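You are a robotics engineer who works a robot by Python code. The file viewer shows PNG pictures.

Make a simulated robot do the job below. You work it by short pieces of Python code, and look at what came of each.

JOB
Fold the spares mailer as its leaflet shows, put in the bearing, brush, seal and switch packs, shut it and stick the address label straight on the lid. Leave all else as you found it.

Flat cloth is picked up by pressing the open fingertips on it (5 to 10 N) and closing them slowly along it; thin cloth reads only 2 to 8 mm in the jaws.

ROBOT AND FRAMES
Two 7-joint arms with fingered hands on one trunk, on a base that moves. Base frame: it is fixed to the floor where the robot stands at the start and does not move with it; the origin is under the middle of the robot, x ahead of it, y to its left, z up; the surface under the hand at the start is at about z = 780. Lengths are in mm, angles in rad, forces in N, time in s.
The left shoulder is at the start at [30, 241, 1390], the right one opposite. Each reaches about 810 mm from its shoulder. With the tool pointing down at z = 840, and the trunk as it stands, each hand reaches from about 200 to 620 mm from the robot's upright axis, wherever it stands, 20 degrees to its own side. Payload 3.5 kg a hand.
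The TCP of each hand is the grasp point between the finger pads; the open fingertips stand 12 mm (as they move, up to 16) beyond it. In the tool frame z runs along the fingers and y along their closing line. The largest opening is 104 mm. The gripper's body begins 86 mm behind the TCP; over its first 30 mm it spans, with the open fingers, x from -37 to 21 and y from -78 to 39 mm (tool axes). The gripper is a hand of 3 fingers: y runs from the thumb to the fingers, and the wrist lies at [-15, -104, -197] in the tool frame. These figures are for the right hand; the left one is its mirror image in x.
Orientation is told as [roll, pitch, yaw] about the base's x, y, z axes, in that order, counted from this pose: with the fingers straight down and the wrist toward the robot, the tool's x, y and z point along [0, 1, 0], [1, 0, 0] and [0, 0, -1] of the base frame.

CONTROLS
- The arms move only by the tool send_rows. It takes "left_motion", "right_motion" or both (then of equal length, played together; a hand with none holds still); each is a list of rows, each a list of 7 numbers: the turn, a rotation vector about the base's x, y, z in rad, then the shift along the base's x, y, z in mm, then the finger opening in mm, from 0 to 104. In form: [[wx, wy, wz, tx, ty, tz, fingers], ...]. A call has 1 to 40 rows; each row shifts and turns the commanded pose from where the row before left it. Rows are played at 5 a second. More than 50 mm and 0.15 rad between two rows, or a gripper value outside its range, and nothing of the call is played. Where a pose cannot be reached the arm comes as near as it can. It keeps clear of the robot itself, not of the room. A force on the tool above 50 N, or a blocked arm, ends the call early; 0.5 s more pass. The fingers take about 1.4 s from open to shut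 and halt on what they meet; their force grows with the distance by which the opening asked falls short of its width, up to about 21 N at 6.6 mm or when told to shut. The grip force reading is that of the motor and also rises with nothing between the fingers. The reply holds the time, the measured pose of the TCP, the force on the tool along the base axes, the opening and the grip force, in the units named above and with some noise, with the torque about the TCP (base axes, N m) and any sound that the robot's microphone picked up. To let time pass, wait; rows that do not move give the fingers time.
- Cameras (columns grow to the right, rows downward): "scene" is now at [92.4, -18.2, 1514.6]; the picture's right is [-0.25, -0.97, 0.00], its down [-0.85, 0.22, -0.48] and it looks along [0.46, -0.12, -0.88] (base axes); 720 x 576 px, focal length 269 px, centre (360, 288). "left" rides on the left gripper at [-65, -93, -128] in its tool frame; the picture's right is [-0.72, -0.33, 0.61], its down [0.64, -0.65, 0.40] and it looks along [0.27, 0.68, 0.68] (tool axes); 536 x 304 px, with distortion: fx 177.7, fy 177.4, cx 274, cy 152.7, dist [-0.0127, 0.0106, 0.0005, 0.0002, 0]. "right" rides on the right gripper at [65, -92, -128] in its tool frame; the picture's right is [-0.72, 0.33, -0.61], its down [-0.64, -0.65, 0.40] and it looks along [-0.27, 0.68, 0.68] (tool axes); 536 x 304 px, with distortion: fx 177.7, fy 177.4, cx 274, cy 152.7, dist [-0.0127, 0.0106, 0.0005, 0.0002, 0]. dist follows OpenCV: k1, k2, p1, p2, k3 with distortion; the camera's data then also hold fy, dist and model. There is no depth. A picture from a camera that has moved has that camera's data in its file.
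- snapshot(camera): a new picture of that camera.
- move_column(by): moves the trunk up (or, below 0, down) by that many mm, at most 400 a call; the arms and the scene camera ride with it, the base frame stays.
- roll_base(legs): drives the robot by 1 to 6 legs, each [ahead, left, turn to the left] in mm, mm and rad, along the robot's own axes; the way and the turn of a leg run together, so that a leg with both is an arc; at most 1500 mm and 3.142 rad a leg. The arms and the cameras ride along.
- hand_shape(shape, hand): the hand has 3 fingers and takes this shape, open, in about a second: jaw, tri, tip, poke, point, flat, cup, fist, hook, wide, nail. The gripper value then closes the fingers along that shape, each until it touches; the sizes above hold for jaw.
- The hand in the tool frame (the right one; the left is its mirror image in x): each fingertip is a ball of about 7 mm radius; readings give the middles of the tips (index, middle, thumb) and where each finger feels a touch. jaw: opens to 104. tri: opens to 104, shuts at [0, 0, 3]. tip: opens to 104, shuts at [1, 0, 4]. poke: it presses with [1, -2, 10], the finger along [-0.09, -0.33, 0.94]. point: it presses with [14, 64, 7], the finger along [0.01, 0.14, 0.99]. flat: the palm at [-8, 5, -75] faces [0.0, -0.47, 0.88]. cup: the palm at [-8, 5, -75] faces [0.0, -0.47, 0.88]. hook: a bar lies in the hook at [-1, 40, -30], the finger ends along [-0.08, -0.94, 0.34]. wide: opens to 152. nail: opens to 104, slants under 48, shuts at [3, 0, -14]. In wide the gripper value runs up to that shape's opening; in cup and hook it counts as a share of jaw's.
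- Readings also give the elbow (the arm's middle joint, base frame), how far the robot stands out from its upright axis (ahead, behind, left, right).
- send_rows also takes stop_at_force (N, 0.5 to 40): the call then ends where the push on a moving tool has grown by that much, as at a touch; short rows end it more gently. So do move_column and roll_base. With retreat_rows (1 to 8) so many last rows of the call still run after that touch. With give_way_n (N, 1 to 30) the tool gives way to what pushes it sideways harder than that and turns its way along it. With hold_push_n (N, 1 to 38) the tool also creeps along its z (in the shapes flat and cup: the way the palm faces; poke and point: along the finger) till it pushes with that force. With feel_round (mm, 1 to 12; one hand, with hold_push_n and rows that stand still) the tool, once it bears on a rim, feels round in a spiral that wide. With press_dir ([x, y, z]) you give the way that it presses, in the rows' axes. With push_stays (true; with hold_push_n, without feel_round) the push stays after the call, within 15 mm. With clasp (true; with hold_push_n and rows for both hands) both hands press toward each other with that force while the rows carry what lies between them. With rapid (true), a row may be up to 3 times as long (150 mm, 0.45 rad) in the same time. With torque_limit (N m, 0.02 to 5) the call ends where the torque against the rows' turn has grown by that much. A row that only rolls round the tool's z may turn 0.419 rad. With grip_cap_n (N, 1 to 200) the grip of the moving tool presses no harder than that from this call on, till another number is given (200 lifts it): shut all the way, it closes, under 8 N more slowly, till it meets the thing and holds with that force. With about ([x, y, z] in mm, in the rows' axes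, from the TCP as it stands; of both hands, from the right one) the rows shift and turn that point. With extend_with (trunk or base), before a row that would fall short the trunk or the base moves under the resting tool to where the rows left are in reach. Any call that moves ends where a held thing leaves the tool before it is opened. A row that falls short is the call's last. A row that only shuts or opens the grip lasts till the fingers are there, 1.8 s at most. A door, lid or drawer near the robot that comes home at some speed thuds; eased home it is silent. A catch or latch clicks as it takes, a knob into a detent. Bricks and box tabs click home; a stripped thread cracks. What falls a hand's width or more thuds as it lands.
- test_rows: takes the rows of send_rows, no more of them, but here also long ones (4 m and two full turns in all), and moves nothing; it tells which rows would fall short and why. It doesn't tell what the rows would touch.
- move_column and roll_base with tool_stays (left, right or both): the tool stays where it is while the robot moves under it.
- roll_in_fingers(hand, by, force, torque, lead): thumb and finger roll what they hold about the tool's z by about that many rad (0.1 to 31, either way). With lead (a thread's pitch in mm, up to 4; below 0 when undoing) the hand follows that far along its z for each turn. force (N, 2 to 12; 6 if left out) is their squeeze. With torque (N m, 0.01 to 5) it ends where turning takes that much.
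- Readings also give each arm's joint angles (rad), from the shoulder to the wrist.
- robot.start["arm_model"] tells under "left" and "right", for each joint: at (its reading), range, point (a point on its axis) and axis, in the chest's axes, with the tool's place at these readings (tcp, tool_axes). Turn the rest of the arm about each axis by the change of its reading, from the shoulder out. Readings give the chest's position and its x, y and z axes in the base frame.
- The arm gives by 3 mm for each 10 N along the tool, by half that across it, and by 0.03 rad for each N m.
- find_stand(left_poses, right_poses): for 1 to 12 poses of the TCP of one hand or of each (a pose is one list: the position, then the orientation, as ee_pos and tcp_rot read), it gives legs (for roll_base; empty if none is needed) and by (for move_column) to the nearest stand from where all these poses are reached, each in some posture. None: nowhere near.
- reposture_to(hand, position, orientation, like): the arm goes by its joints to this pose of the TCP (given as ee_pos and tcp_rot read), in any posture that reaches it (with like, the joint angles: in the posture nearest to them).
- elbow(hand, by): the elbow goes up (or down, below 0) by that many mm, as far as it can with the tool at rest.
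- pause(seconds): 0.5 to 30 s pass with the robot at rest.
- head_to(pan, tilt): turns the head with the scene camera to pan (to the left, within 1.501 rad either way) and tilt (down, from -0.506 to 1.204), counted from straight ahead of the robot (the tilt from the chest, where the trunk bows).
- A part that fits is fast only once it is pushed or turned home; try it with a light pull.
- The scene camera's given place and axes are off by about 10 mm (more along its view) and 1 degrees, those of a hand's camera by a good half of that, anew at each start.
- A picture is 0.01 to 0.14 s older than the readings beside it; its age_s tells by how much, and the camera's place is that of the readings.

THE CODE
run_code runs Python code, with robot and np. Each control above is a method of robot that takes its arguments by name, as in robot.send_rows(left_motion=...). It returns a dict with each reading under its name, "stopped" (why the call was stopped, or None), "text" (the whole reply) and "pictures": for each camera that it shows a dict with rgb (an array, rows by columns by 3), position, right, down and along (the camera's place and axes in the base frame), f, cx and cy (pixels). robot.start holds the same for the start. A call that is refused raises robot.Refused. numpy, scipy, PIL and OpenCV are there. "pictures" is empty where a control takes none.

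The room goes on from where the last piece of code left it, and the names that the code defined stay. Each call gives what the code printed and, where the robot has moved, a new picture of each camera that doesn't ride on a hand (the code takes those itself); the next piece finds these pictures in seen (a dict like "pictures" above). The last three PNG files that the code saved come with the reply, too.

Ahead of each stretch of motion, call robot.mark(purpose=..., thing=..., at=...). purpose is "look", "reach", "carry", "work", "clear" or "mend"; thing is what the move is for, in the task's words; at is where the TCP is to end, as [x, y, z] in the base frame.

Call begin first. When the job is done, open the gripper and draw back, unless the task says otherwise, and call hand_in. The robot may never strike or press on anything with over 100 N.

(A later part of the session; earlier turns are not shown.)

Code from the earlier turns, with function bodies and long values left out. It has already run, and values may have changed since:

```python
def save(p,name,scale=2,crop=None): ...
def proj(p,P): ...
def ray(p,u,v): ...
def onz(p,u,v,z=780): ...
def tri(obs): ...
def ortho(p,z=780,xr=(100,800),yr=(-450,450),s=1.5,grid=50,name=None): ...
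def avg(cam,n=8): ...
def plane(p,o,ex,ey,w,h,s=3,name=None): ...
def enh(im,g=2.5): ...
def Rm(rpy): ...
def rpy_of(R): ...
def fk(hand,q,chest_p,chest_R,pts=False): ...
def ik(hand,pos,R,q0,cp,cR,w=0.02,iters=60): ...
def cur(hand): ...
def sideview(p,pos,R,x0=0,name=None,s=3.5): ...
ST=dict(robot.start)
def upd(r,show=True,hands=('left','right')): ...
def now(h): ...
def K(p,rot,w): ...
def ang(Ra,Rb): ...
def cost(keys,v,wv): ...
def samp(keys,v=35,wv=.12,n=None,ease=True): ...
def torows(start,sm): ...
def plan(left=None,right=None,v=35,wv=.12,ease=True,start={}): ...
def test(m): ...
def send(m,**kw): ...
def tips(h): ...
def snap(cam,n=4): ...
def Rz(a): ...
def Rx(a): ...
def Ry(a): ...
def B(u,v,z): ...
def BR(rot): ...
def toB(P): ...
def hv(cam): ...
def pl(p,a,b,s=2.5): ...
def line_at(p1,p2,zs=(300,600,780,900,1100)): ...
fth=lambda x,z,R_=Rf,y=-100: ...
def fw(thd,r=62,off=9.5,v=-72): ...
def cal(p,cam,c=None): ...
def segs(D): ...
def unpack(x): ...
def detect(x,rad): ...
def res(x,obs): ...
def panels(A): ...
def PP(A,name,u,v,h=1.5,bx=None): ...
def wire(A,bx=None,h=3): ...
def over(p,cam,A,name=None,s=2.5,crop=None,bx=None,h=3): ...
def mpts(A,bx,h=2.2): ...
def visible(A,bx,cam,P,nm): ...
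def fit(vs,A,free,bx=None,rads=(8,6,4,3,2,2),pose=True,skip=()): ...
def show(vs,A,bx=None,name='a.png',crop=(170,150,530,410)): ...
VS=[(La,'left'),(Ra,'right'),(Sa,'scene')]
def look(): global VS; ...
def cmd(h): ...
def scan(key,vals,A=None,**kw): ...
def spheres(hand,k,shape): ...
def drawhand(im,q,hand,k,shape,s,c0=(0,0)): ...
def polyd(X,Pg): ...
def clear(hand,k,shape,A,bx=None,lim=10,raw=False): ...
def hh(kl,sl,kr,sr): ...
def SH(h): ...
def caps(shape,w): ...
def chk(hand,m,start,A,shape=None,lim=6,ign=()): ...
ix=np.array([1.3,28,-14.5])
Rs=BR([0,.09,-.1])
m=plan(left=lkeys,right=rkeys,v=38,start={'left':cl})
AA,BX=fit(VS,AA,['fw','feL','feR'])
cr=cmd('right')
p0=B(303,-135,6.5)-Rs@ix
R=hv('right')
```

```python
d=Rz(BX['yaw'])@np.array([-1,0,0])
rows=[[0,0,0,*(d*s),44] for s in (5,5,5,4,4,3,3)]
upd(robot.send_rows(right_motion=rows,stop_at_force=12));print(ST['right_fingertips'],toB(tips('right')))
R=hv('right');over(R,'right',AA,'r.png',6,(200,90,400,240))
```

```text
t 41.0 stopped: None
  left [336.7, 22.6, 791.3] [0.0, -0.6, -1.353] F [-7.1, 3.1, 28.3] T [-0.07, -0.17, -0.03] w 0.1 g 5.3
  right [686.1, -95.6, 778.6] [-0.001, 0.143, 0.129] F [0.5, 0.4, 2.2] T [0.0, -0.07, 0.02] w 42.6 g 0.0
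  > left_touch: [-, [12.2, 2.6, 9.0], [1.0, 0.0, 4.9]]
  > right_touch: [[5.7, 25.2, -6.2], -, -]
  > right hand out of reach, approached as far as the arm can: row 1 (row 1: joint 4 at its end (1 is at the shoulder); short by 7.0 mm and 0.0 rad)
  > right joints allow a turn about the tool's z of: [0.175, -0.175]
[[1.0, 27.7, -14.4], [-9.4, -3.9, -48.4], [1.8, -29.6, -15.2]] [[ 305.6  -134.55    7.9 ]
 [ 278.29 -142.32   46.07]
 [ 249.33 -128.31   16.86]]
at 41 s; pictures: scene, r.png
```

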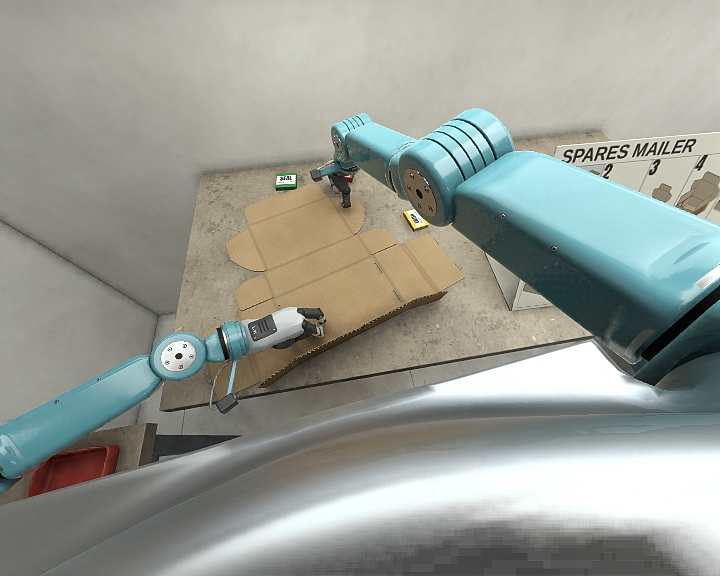

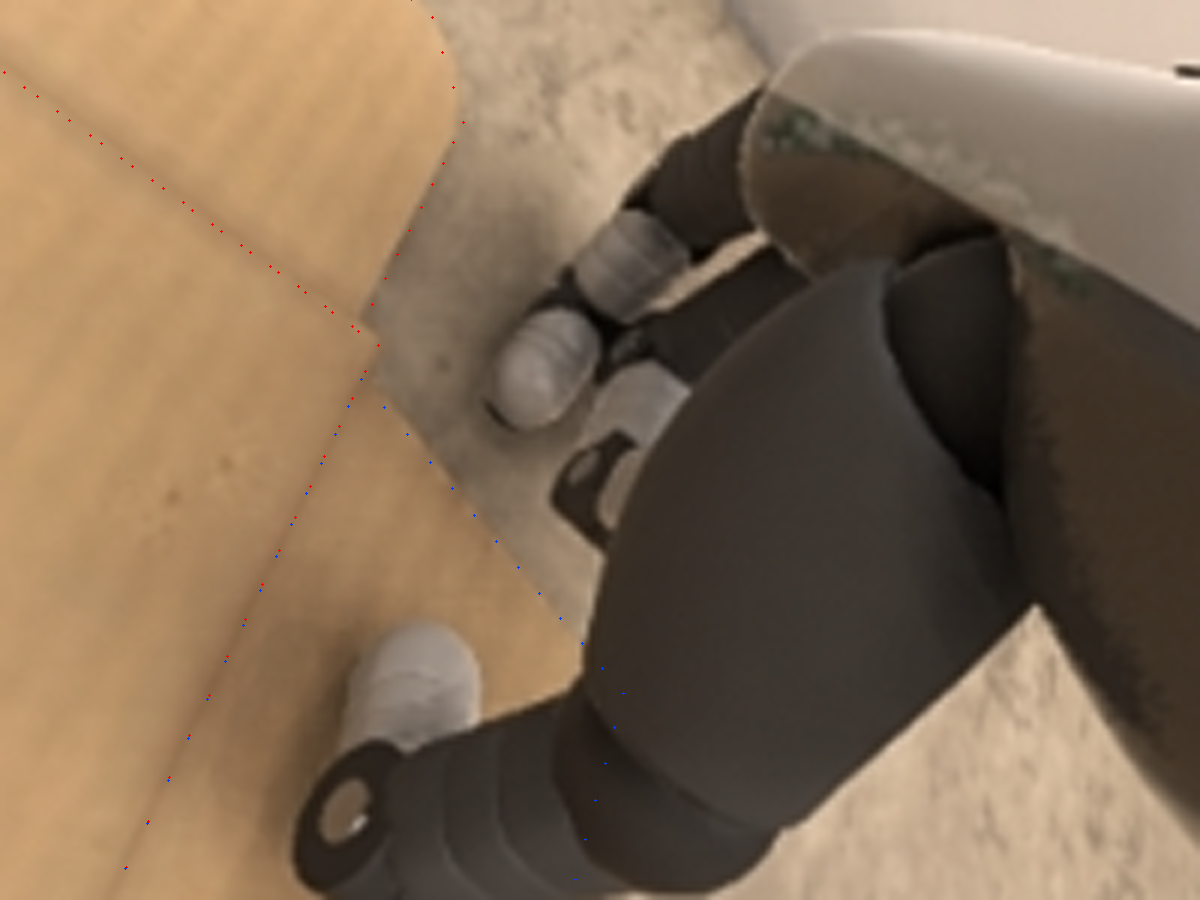

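```python
print(ST['right_joint angles'],cmd('right')[0])
rows=[[0,-.03,0,*(d*5),44],[0,-.015,0,*(d*5),44]]+[[0,0,0,*(d*s),44] for s in (5,5,4,3,3)]
for n in (1,2,7): print(robot.test_rows(right_motion=rows[:n])['text'])
```

```text
[1.384, -0.202, -0.319, 0.04, 0.176, -0.775, 0.131] [684.94 -96.74 774.32]
right hand would fall short: row 1 (row 1: joint 4 at its end (1 is at the shoulder); short by 5.0 mm and 0.035 rad; another posture of the arm reaches the last pose; with extend_with the robot looks for a place from which the rows are in reach)
right fingertips at the last pose, as now bent (base frame): [[709.0, -93.0, 785.0], [683.0, -106.0, 823.0], [652.0, -100.0, 793.0]]
right hand would fall short: row 1, 2 (row 1: joint 4 at its end (1 is at the shoulder); short by 5.0 mm and 0.035 rad; another posture of the arm reaches the last pose; with extend_with the robot looks for a place from which the rows are in reach)
right fingertips at the last pose, as now bent (base frame): [[704.0, -94.0, 785.0], [677.0, -107.0, 823.0], [647.0, -101.0, 792.0]]
right hand would fall short: row 1, 2, 3, 4, 5, 7 (row 1: joint 4 at its end (1 is at the shoulder); short by 5.0 mm and 0.035 rad; another posture of the arm reaches the last pose; with extend_with the robot looks for a place from which the rows are in reach)
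right fingertips at the last pose, as now bent (base frame): [[685.0, -99.0, 785.0], [658.0, -112.0, 823.0], [627.0, -106.0, 792.0]]
at 41 s; pictures: scene
```

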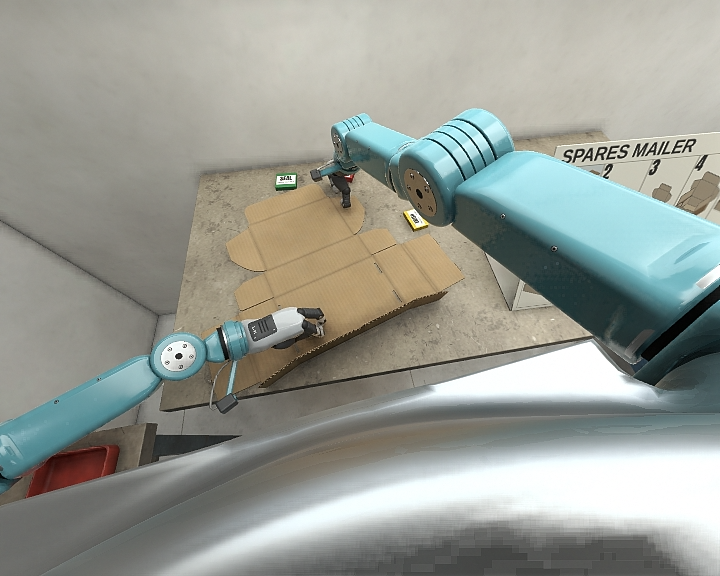

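```python
def chest(): return np.array(ST['chest position']),np.array(ST['chest axes']).T
q=np.array(ST['right_joint angles'])
for q4 in (.035,.1,.15,.2,.25,.3,.4,.5,.6):
    qq=q.copy();qq[3]=q4;_,_,P,_=fk('right',qq,*chest(),True);print(q4,round(np.linalg.norm(P[5]-P[1]),1))
for rows in ([[0,0,0,*(d*29),44]],[[0,-.045,0,*(d*12),44]],[[0,-.045,0,*(d*12+[0,0,10]),44]],[[0,0,0,*(d*8+[0,0,6]),44]],[[0,0,0,0,0,0,44]],[[0,0,0,3,0,0,44]]):
    print(np.round(rows,2).tolist(),robot.test_rows(right_motion=rows)['text'].split('\n')[0])
```

```text
0.035 580.9
0.1 582.2
0.15 582.7
0.2 582.9
0.25 582.7
0.3 582.1
0.4 579.9
0.5 576.2
0.6 571.1
[[0.0, 0.0, 0.0, -28.27, -6.48, 0.0, 44.0]] right hand would fall short: row 1 (row 1: joint 4 at its end (1 is at the shoulder); short by 29.0 mm and 0.0 rad; another posture of the arm reaches the last pose; with extend_with the robot looks for a place from which the rows are in reach)
[[0.0, -0.04, 0.0, -11.7, -2.68, 0.0, 44.0]] right hand would fall short: row 1 (row 1: joint 4 at its end (1 is at the shoulder); short by 12.0 mm and 0.052 rad; another posture of the arm reaches the last pose; with extend_with the robot looks for a place from which the rows are in reach)
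[[0.0, -0.04, 0.0, -11.7, -2.68, 10.0, 44.0]] right hand would fall short: row 1 (row 1: joint 4 at its end (1 is at the shoulder); short by 16.0 mm and 0.052 rad; another posture of the arm reaches the last pose; with extend_with the robot looks for a place from which the rows are in reach)
[[0.0, 0.0, 0.0, -7.8, -1.79, 6.0, 44.0]] right hand would fall short: row 1 (row 1: joint 4 at its end (1 is at the shoulder); short by 10.0 mm and 0.0 rad; another posture of the arm reaches the last pose; with extend_with the robot looks for a place from which the rows are in reach)
[[0, 0, 0, 0, 0, 0, 44]] every row is in reach
[[0, 0, 0, 3, 0, 0, 44]] every row is in reach
at 41 s; pictures: scene
```

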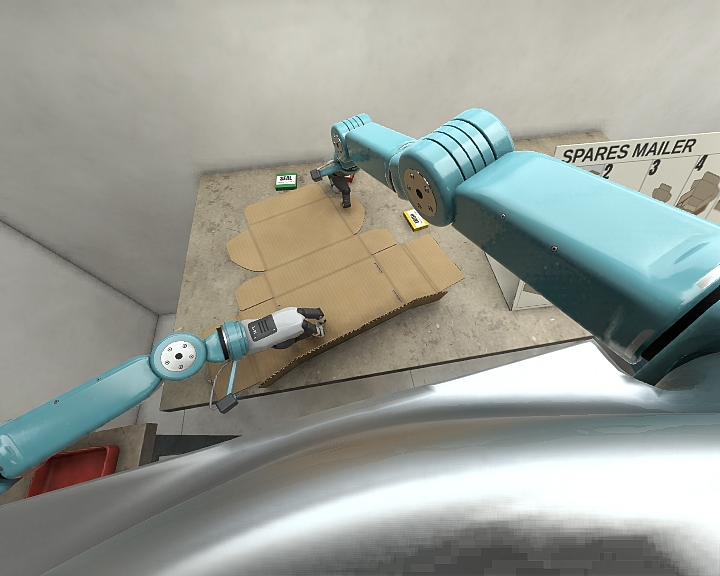

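```python
pt=B(300,-135,12)-Rs@ix
q0=q.copy();q0[3]=.55
qs,e1,e2=ik('right',pt,Rs,q0,*chest());print(qs,e1,e2)
for f in np.linspace(0,1,6):
    p_,R_=fk('right',q+f*(qs-q),*chest());print(toB(p_+R_@ix))
robot.mark(purpose='mend',thing='right elbow, stuck straight at the lid flap',at=[float(x) for x in pt])
try:
    upd(robot.reposture_to(hand='right',position=[float(x) for x in pt],orientation=[float(x) for x in rpy_of(Rs)],like=[float(x) for x in qs]));print(ST['right_joint angles'],ST['right_fingertips'],toB(tips('right')),ST['right_elbow'])
except robot.Refused as e: print('refused',e)
```

```text
[ 1.08 -0.1  -0.35  0.67  0.11 -1.04  0.2 ] 0.05709288399428604 3.647892352993471e-05
[ 304.92 -134.99    6.89]
[ 308.42 -134.64    6.71]
[ 309.67 -134.6     7.12]
[ 308.66 -134.72    8.15]
[ 305.41 -134.89    9.78]
[ 299.94 -135.     12.02]
t 42.5 stopped: None
  left [336.8, 22.5, 791.3] [-0.002, -0.6, -1.353] F [-7.0, 4.1, 29.5] T [-0.12, -0.21, 0.02] w 0.1 g 4.7
  right [681.2, -96.5, 781.6] [-0.007, 0.087, 0.124] F [-0.1, -0.3, 0.1] T [0.02, -0.03, 0.03] w 44.0 g 0.0
  > left_touch: [-, [12.5, 1.8, 9.3], [1.5, -0.1, 3.5]]
[1.126, -0.01, -0.654, 0.698, 0.339, -1.028, 0.337] [[1.1, 28.9, -13.7], [-9.4, -3.9, -48.4], [1.8, -29.6, -15.2]] [[ 301.14 -134.35   11.73]
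 [ 270.6  -141.56   49.22]
 [ 243.36 -127.77   18.3 ]] [340.2, -219.0, 1016.4]
at 43 s; pictures: scene
```

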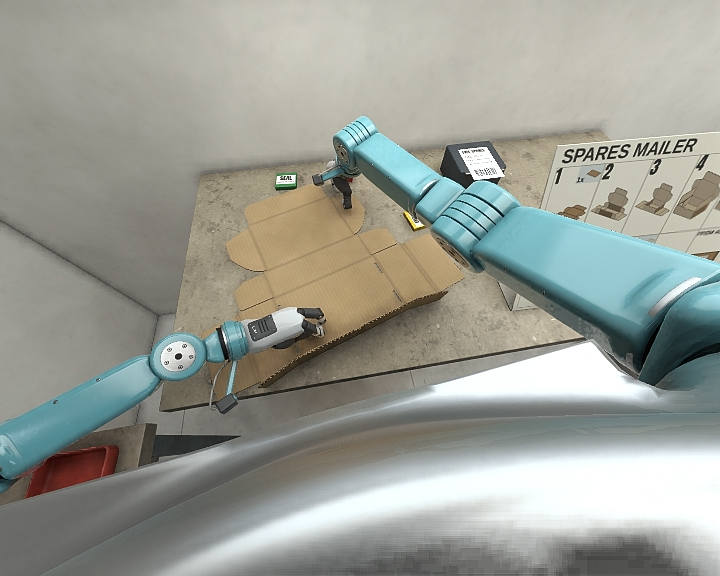

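```python
robot.mark(purpose='work',thing='lid of the mailer, nail under its flap',at=[float(x) for x in B(277,-135,7)-Rs@ix])
rows=[[0,0,0,*(d*1+[0,0,-3.5]),44],[0,0,0,*(d*2+[0,0,-2]),44]]+[[0,0,0,*(d*s),44] for s in (4,4,4,4,3,3)]
print(robot.test_rows(right_motion=rows)['text'])
upd(robot.send_rows(right_motion=rows,stop_at_force=14));print(ST['right_fingertips'],toB(tips('right')))
R=hv('right');over(R,'right',AA,'r.png',6,(200,90,400,240));L=hv('left');save(L,'l.png',8,(130,170,230,270))
```

```text
every row is in reach
right fingertips at the last pose, as now bent (base frame): [[687.0, -98.0, 787.0], [658.0, -112.0, 824.0], [628.0, -106.0, 793.0]]
t 44.6 stopped: None
  left [336.6, 22.3, 791.3] [0.0, -0.603, -1.354] F [-8.7, 2.7, 30.5] T [-0.1, -0.17, -0.04] w 0.1 g 4.7
  right [660.9, -104.3, 778.7] [-0.003, 0.081, 0.122] F [9.3, 0.7, -0.3] T [0.0, 0.0, -0.05] w 46.6 g 0.0
  > left_touch: [-, [13.6, 1.9, 8.3], [0.9, -0.1, 4.4]]
  > right_touch: [[3.4, 33.5, -6.3], -, -]
  > right joints allow a turn about the tool's z of: [0.873, -0.698]
[[0.6, 34.4, -12.8], [-9.4, -3.9, -48.4], [1.8, -29.6, -15.2]] [[ 284.86 -138.58    7.67]
 [ 248.74 -144.79   46.28]
 [ 221.73 -130.83   15.24]]
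at 45 s; pictures: scene, r.png, l.png
```

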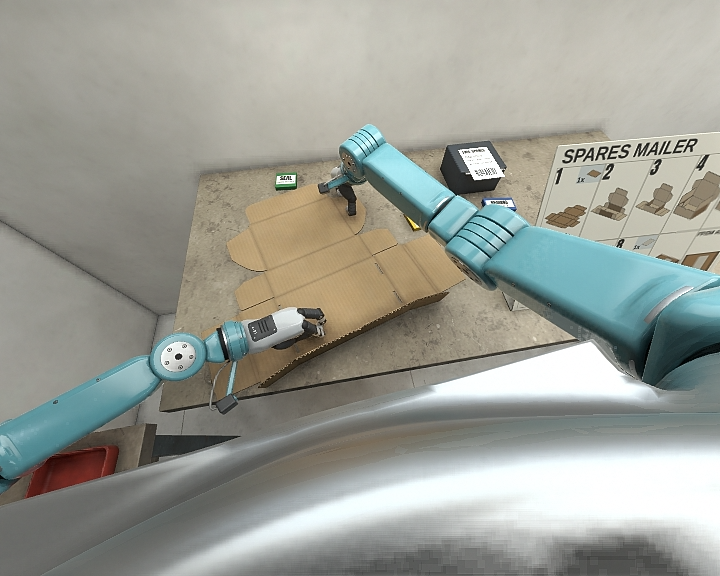

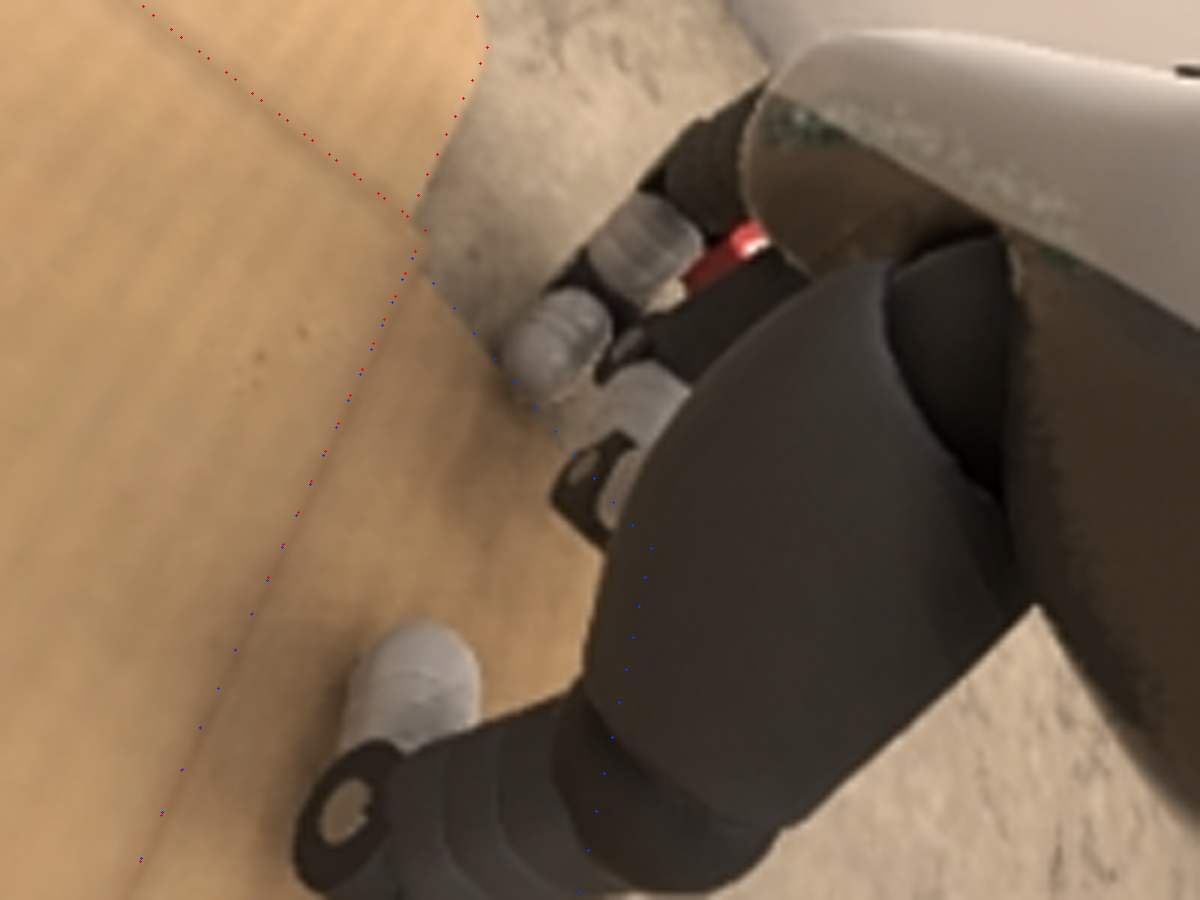

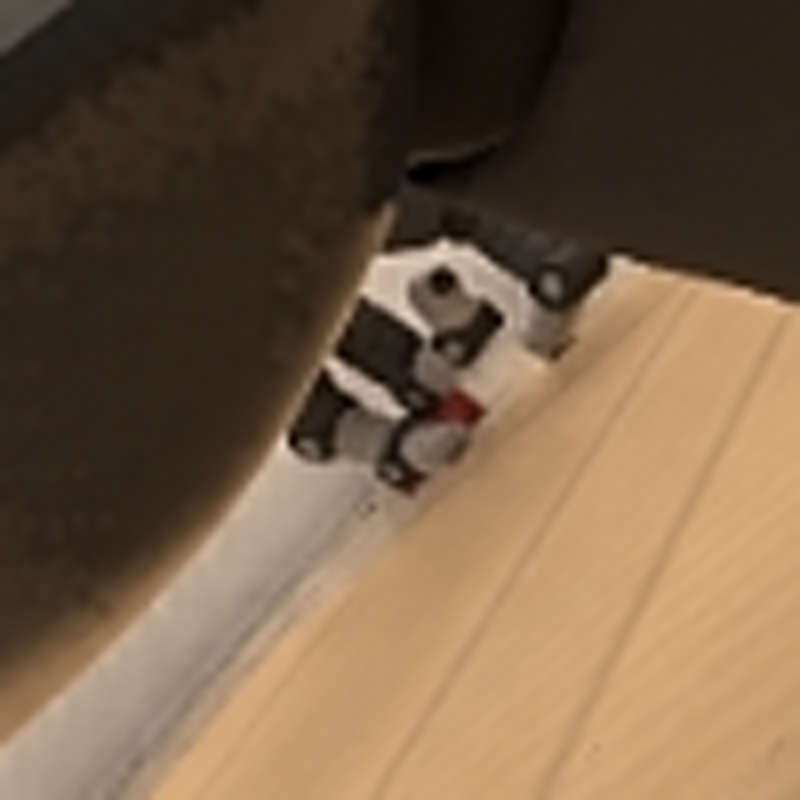

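```python
rows=[[0,0,0,0,0,z,44] for z in (3,5,6)]+[[0,0,0,0,0,0,44]]*2
upd(robot.send_rows(right_motion=rows));print(ST['right_fingertips'],toB(tips('right')))
R=hv('right');over(R,'right',AA,'r.png',6,(200,90,400,240));L=hv('left');save(L,'l.png',8,(130,170,230,270))
```

```text
t 46.1 stopped: None
  left [336.3, 22.1, 791.4] [-0.002, -0.6, -1.353] F [-8.9, 4.2, 28.4] T [-0.08, -0.1, -0.06] w 0.1 g 4.9
  right [662.2, -106.5, 792.5] [-0.007, 0.082, 0.114] F [16.6, -3.3, 0.5] T [0.04, 0.02, -0.22] w 45.3 g 0.0
  > left_mean force: [-9.26, 4.3, 28.95]
  > left_touch: [-, [12.9, 1.8, 8.9], [0.3, 0.3, 4.1]]
  > right_mean force: [15.89, -3.47, 0.43]
  > right_touch: [[4.1, 28.0, -5.5], -, -]
  > right joints allow a turn about the tool's z of: [0.873, -0.698]
[[2.0, 31.2, -14.3], [-9.4, -3.9, -48.4], [1.8, -29.6, -15.2]] [[ 282.74 -139.51   23.18]
 [ 249.51 -147.03   60.12]
 [ 222.57 -132.98   29.06]]
at 46 s; pictures: scene, r.png, l.png
```

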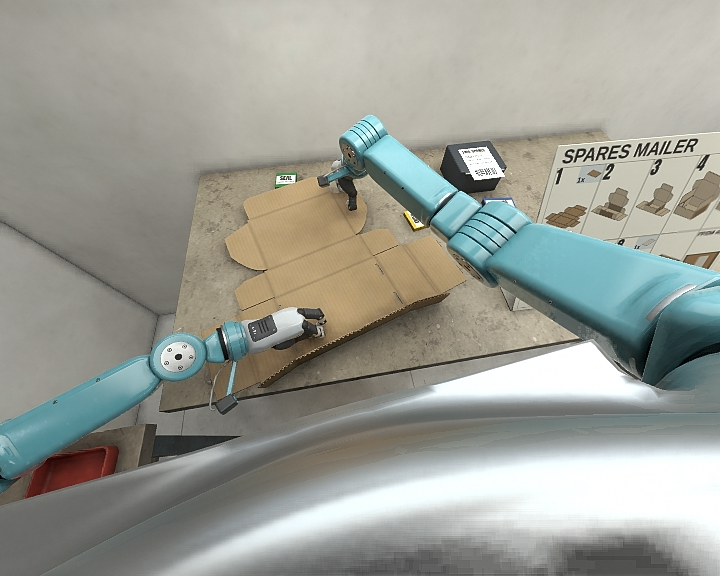

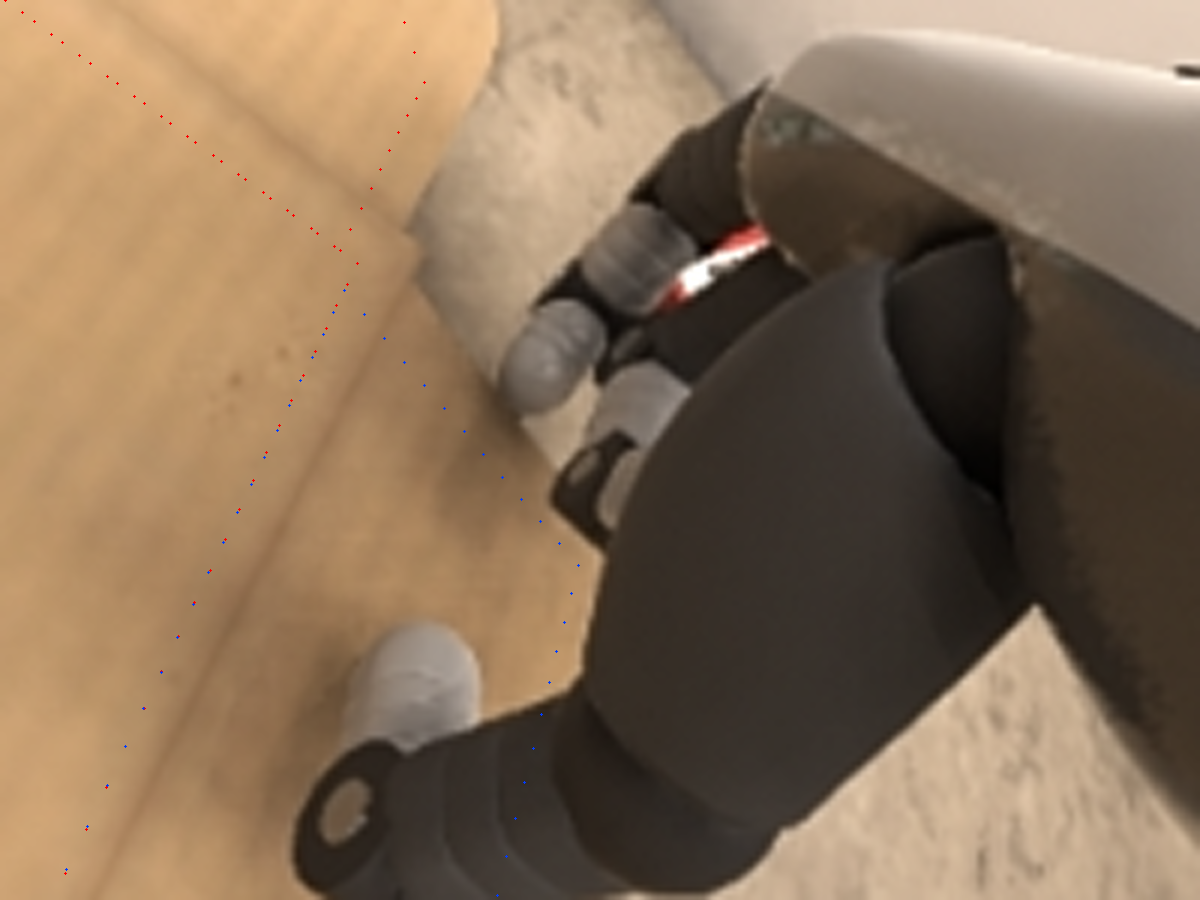

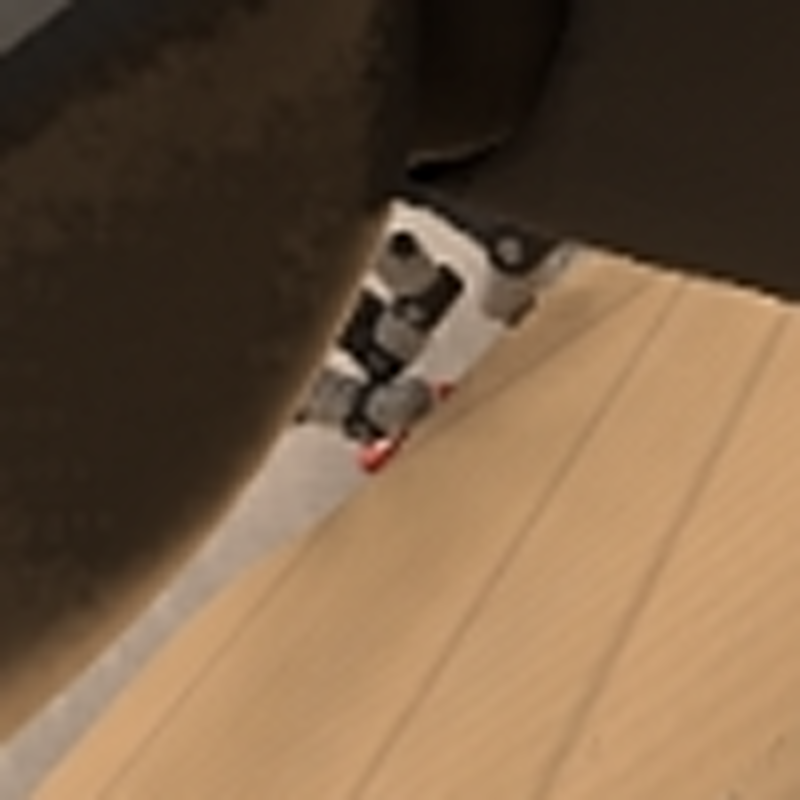

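```python
look();AA,BX=fit(VS,dict(AA,lid=6),['lid','bw','dfR']);show(VS,AA)
p_,R_,_=now('right');N=toB(p_+R_@np.array([4,28,-5.5]));print(N,cmd('right')[0]-p_)
```

```text
fit [385.5  -28.89 781.  ] 0.212 {'lid': 3.9, 'bw': 2.1, 'dfR': 1.2} [365, 98, 593] 0.48
[ 282.79 -132.85   14.66] [-5.41  2.69 -3.12]
at 46 s; pictures: scene, left.png, right.png, scene.png
```

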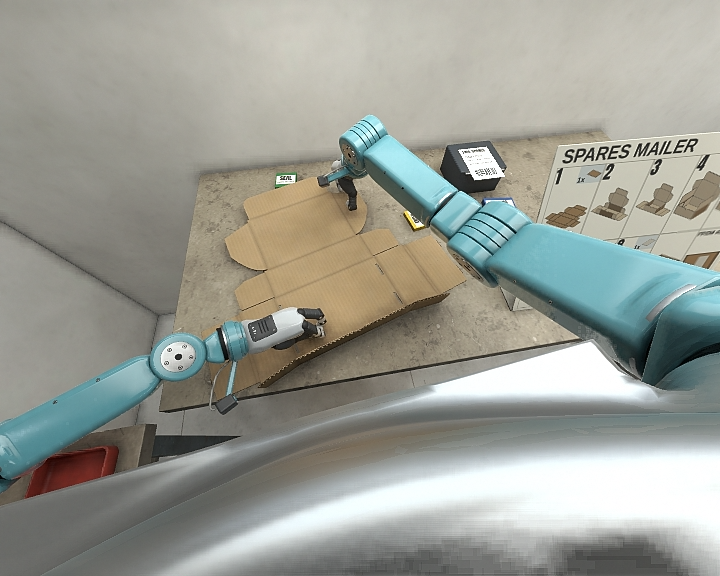

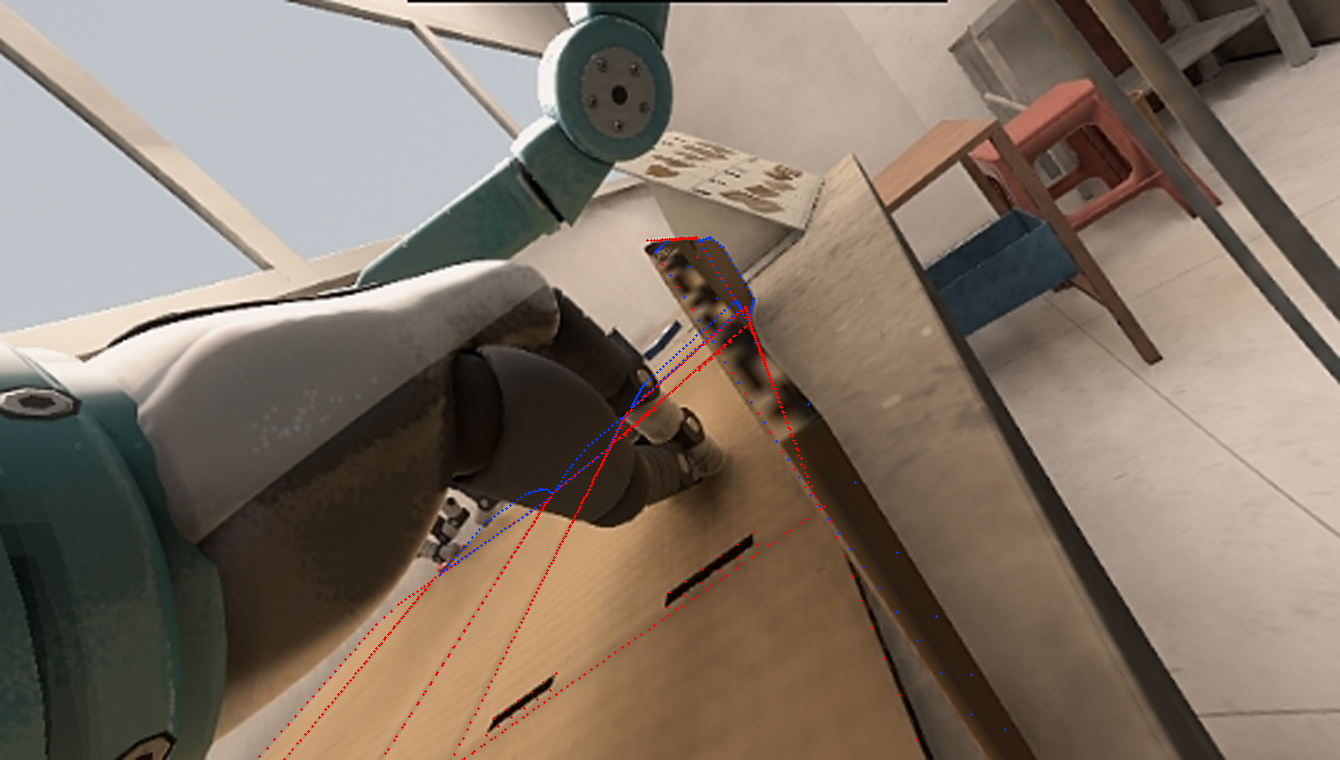

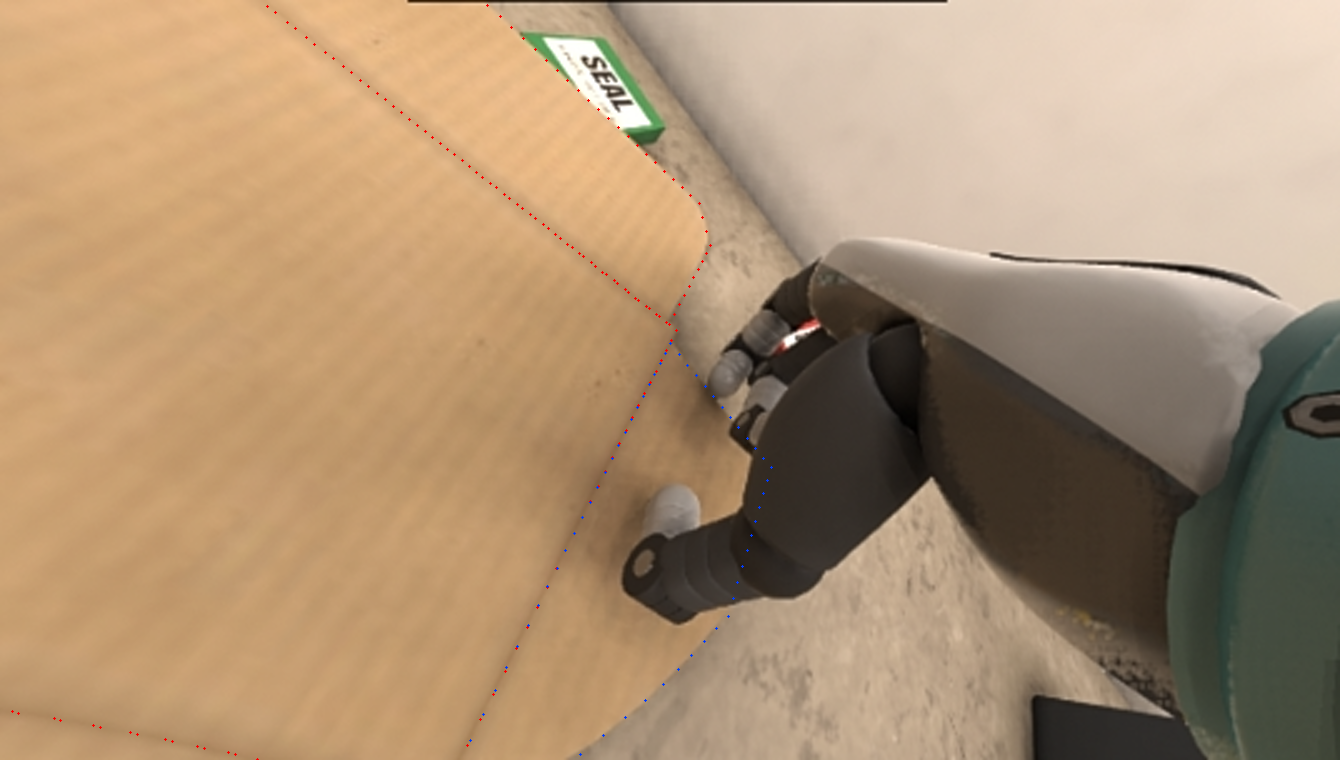

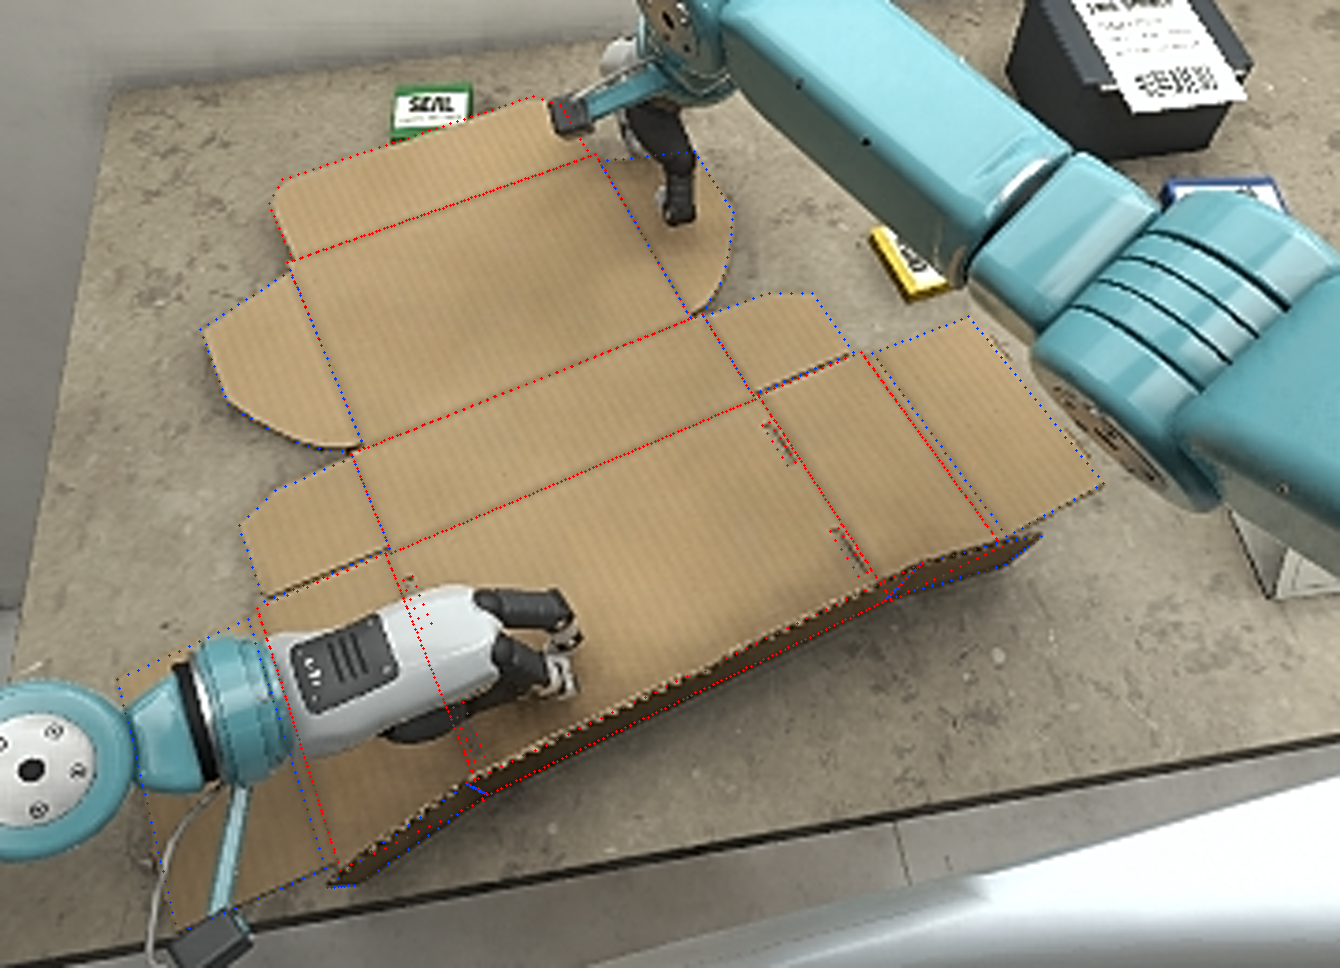

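```python
Rb=Rz(BX['yaw'])
def arcrows(P,w,rv=None): return [[*(rv[i] if rv is not None else (0,0,0)),*(Rb@(b-a)),w] for i,(a,b) in enumerate(zip(P,P[1:]))]
lp=lambda a,r:np.array([149.2+r*np.cos(np.radians(a)),0,1.5+r*np.sin(np.radians(a))])
P=[lp(5.6,134.2-5)]+[lp(a,134.2-r) for a,r in((7,3.2),(11,3),(16,3),(21,3),(26,3),(29,3))]
robot.mark(purpose='work',thing='lid of the mailer, bend it up to get under it')
upd(robot.send_rows(right_motion=arcrows(P,44)+[[0,0,0,0,0,0,44]]*2));print(ST['right_fingertips'],toB(tips('right')))
look();A2,BX=fit(VS,dict(AA,lid=28,bw=1),['lid','bw','dfR','tk']);show(VS[1:],A2)
```

```text
t 48.2 stopped: None
  left [336.2, 22.1, 791.4] [-0.002, -0.6, -1.353] F [-8.8, 3.5, 27.9] T [-0.11, -0.16, -0.04] w 0.1 g 5.0
  right [648.1, -109.6, 846.2] [-0.004, 0.077, 0.11] F [14.3, -4.0, 6.3] T [0.08, -0.03, -0.22] w 42.1 g 0.1
  > left_mean force: [-9.01, 4.03, 28.53]
  > left_touch: [-, [13.1, 2.2, 9.2], [-0.3, 0.2, 3.8]]
  > right_mean force: [15.32, -5.66, 6.32]
  > right_touch: [[5.7, 23.3, -7.8], -, -]
  > right joints allow a turn about the tool's z of: [1.047, -1.047]
[[0.8, 26.3, -14.9], [-9.4, -3.9, -48.4], [1.8, -29.6, -15.2]] [[ 267.06 -136.09   78.03]
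 [ 238.64 -143.3   113.79]
 [ 211.74 -129.42   82.62]]
fit [385.19 -28.82 781.  ] 0.21 {'lid': 28.3, 'bw': 0.8, 'dfR': 9.0, 'tk': 1.8} [342, 125, 585] 0.55
at 49 s; pictures: scene, right.png, scene.png
```

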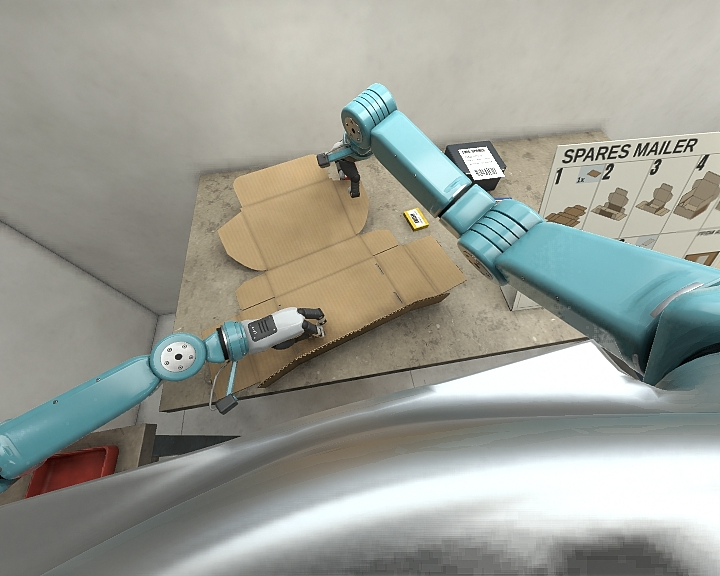

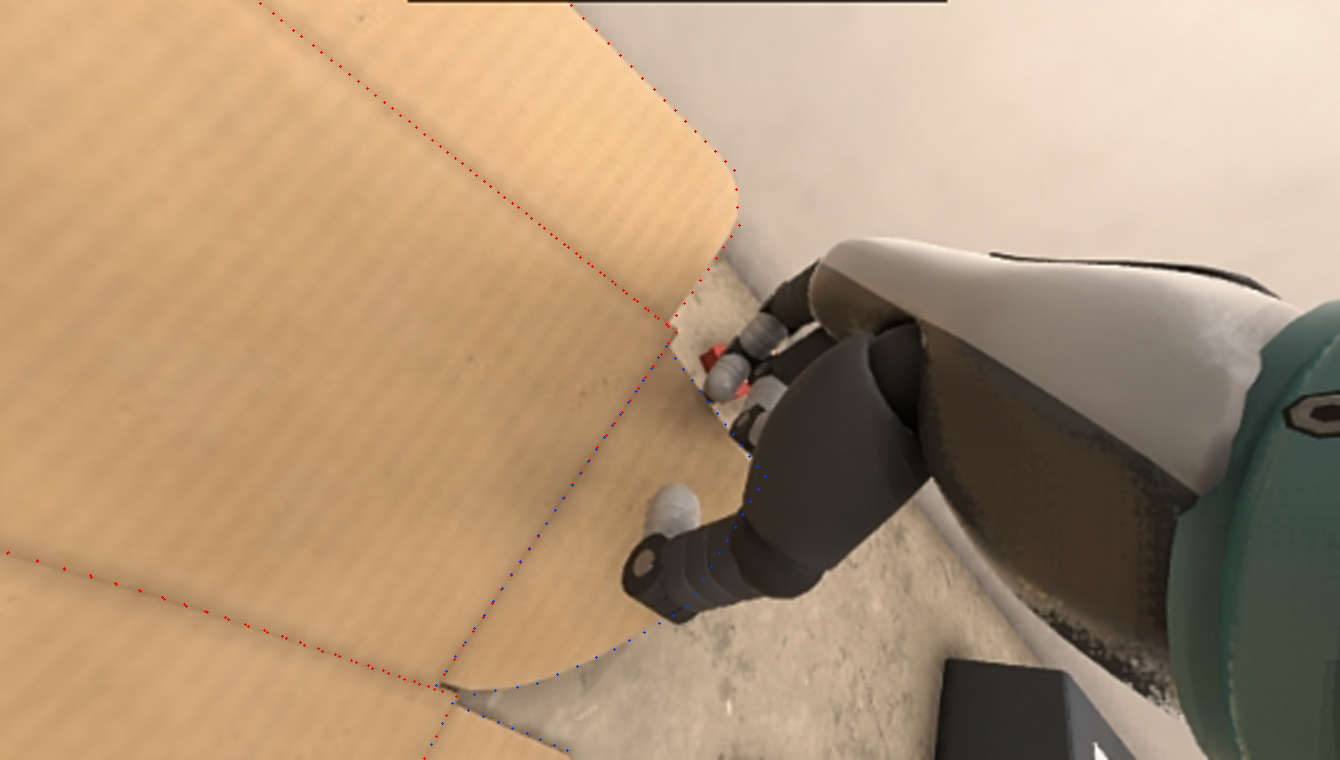

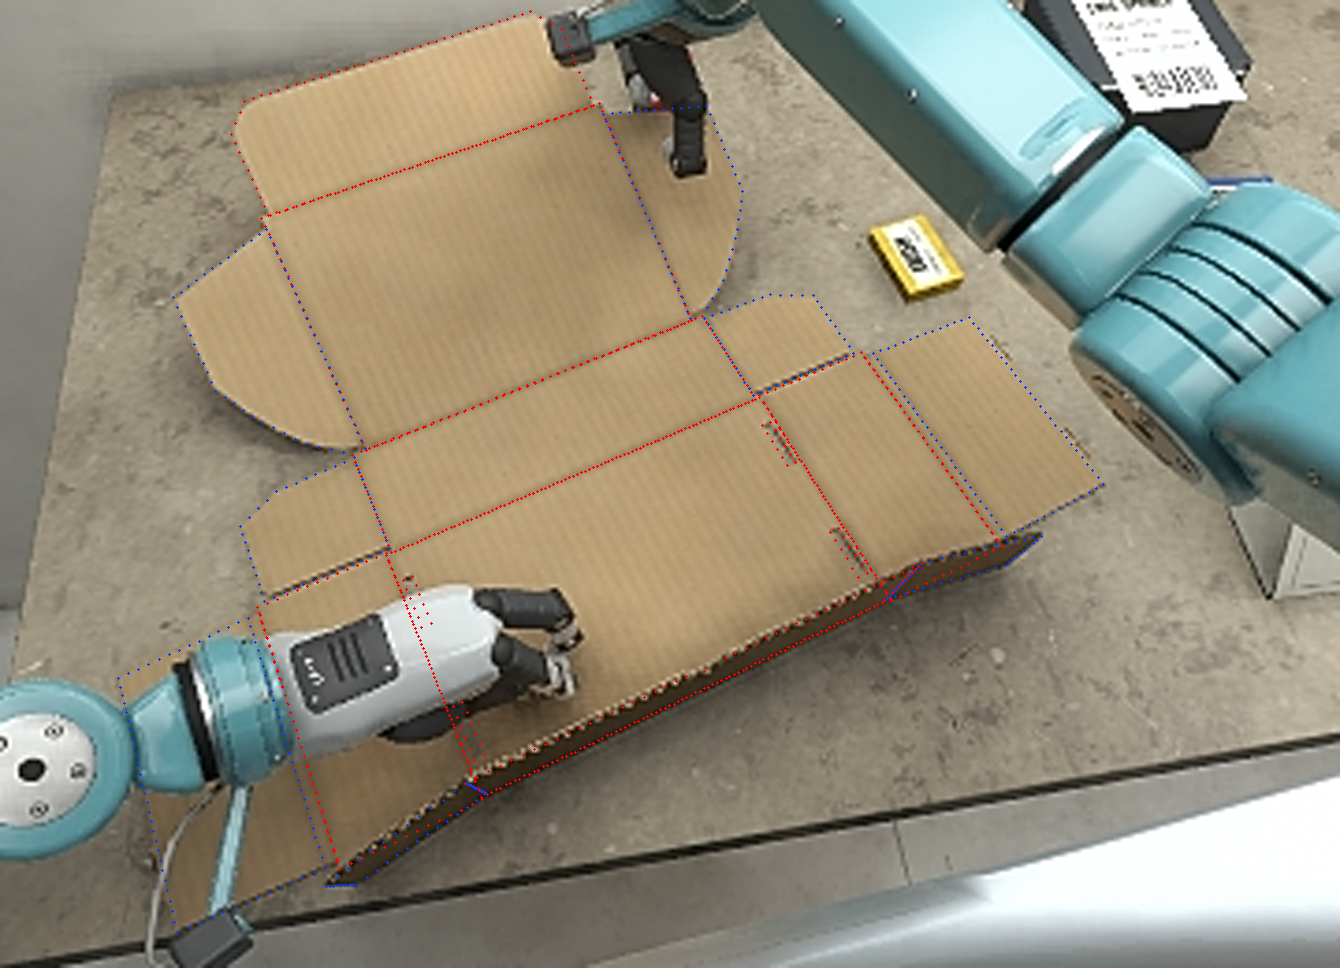

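```python
cr=cmd('right');print(toB(cr[0]+cr[1]@ix))
tp=lambda u,v,z,R_=Rs:B(u,v,z)-R_@ix
keys=[K(tp(274,-134,55),Rs,44),K(tp(284,-135,38),Rs,44),K(tp(296,-135,27),Rs,44),K(tp(300,-135,10),Rs,44)]
m=plan(right=keys,v=14,start={'right':cr});send(m);print(toB(tips('right')))
look()
for a in (2,8,14): fit(VS,dict(AA,lid=a,bw=0,dfR=3),['lid','dfR'],rads=(4,3,2))
AA,BX=fit(VS,dict(AA,lid=8,bw=0,dfR=3),['lid','bw','dfR','tk']);show(VS[1:],AA);print(toB(PP(AA,'dfR',284,-135,0)))
```

```text
[ 266.16 -131.15   71.35]
t 51.1 stopped: None
  left [336.8, 23.3, 792.2] [-0.001, -0.599, -1.353] F [-6.9, 3.1, 27.1] T [-0.09, -0.2, -0.06] w 0.1 g 4.2
  right [677.8, -103.3, 778.3] [0.002, 0.1, 0.143] F [-0.2, -1.0, 0.7] T [-0.01, 0.05, 0.01] w 44.4 g 0.1
  > left_touch: [-, [13.0, 2.6, 9.7], [-0.1, 0.4, 3.9]]
  > right_touch: [-, -, [-3.5, -25.4, -7.0]]
  > right joints allow a turn about the tool's z of: [0.524, -0.349]
[[ 300.55 -134.37    8.48]
 [ 270.96 -143.38   45.83]
 [ 242.9  -130.2    15.38]]
fit [385.39 -28.88 781.  ] 0.2108 {'lid': 4.4, 'dfR': -0.2} [362, 86, 582] 0.48
fit [385.32 -28.95 781.  ] 0.2096 {'lid': 8.8, 'dfR': -2.4} [345, 10, 525] 0.68
fit [385.37 -29.09 781.  ] 0.2081 {'lid': 14.3, 'dfR': 1.6} [334, 11, 487] 0.7
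fit [385.27 -28.94 781.  ] 0.2106 {'lid': 3.5, 'bw': 0.6, 'dfR': 2.3, 'tk': -290.5} [362, 62, 564] 0.46
[ 283.68 -135.04   11.48]
at 51 s; pictures: scene, right.png, scene.png
```

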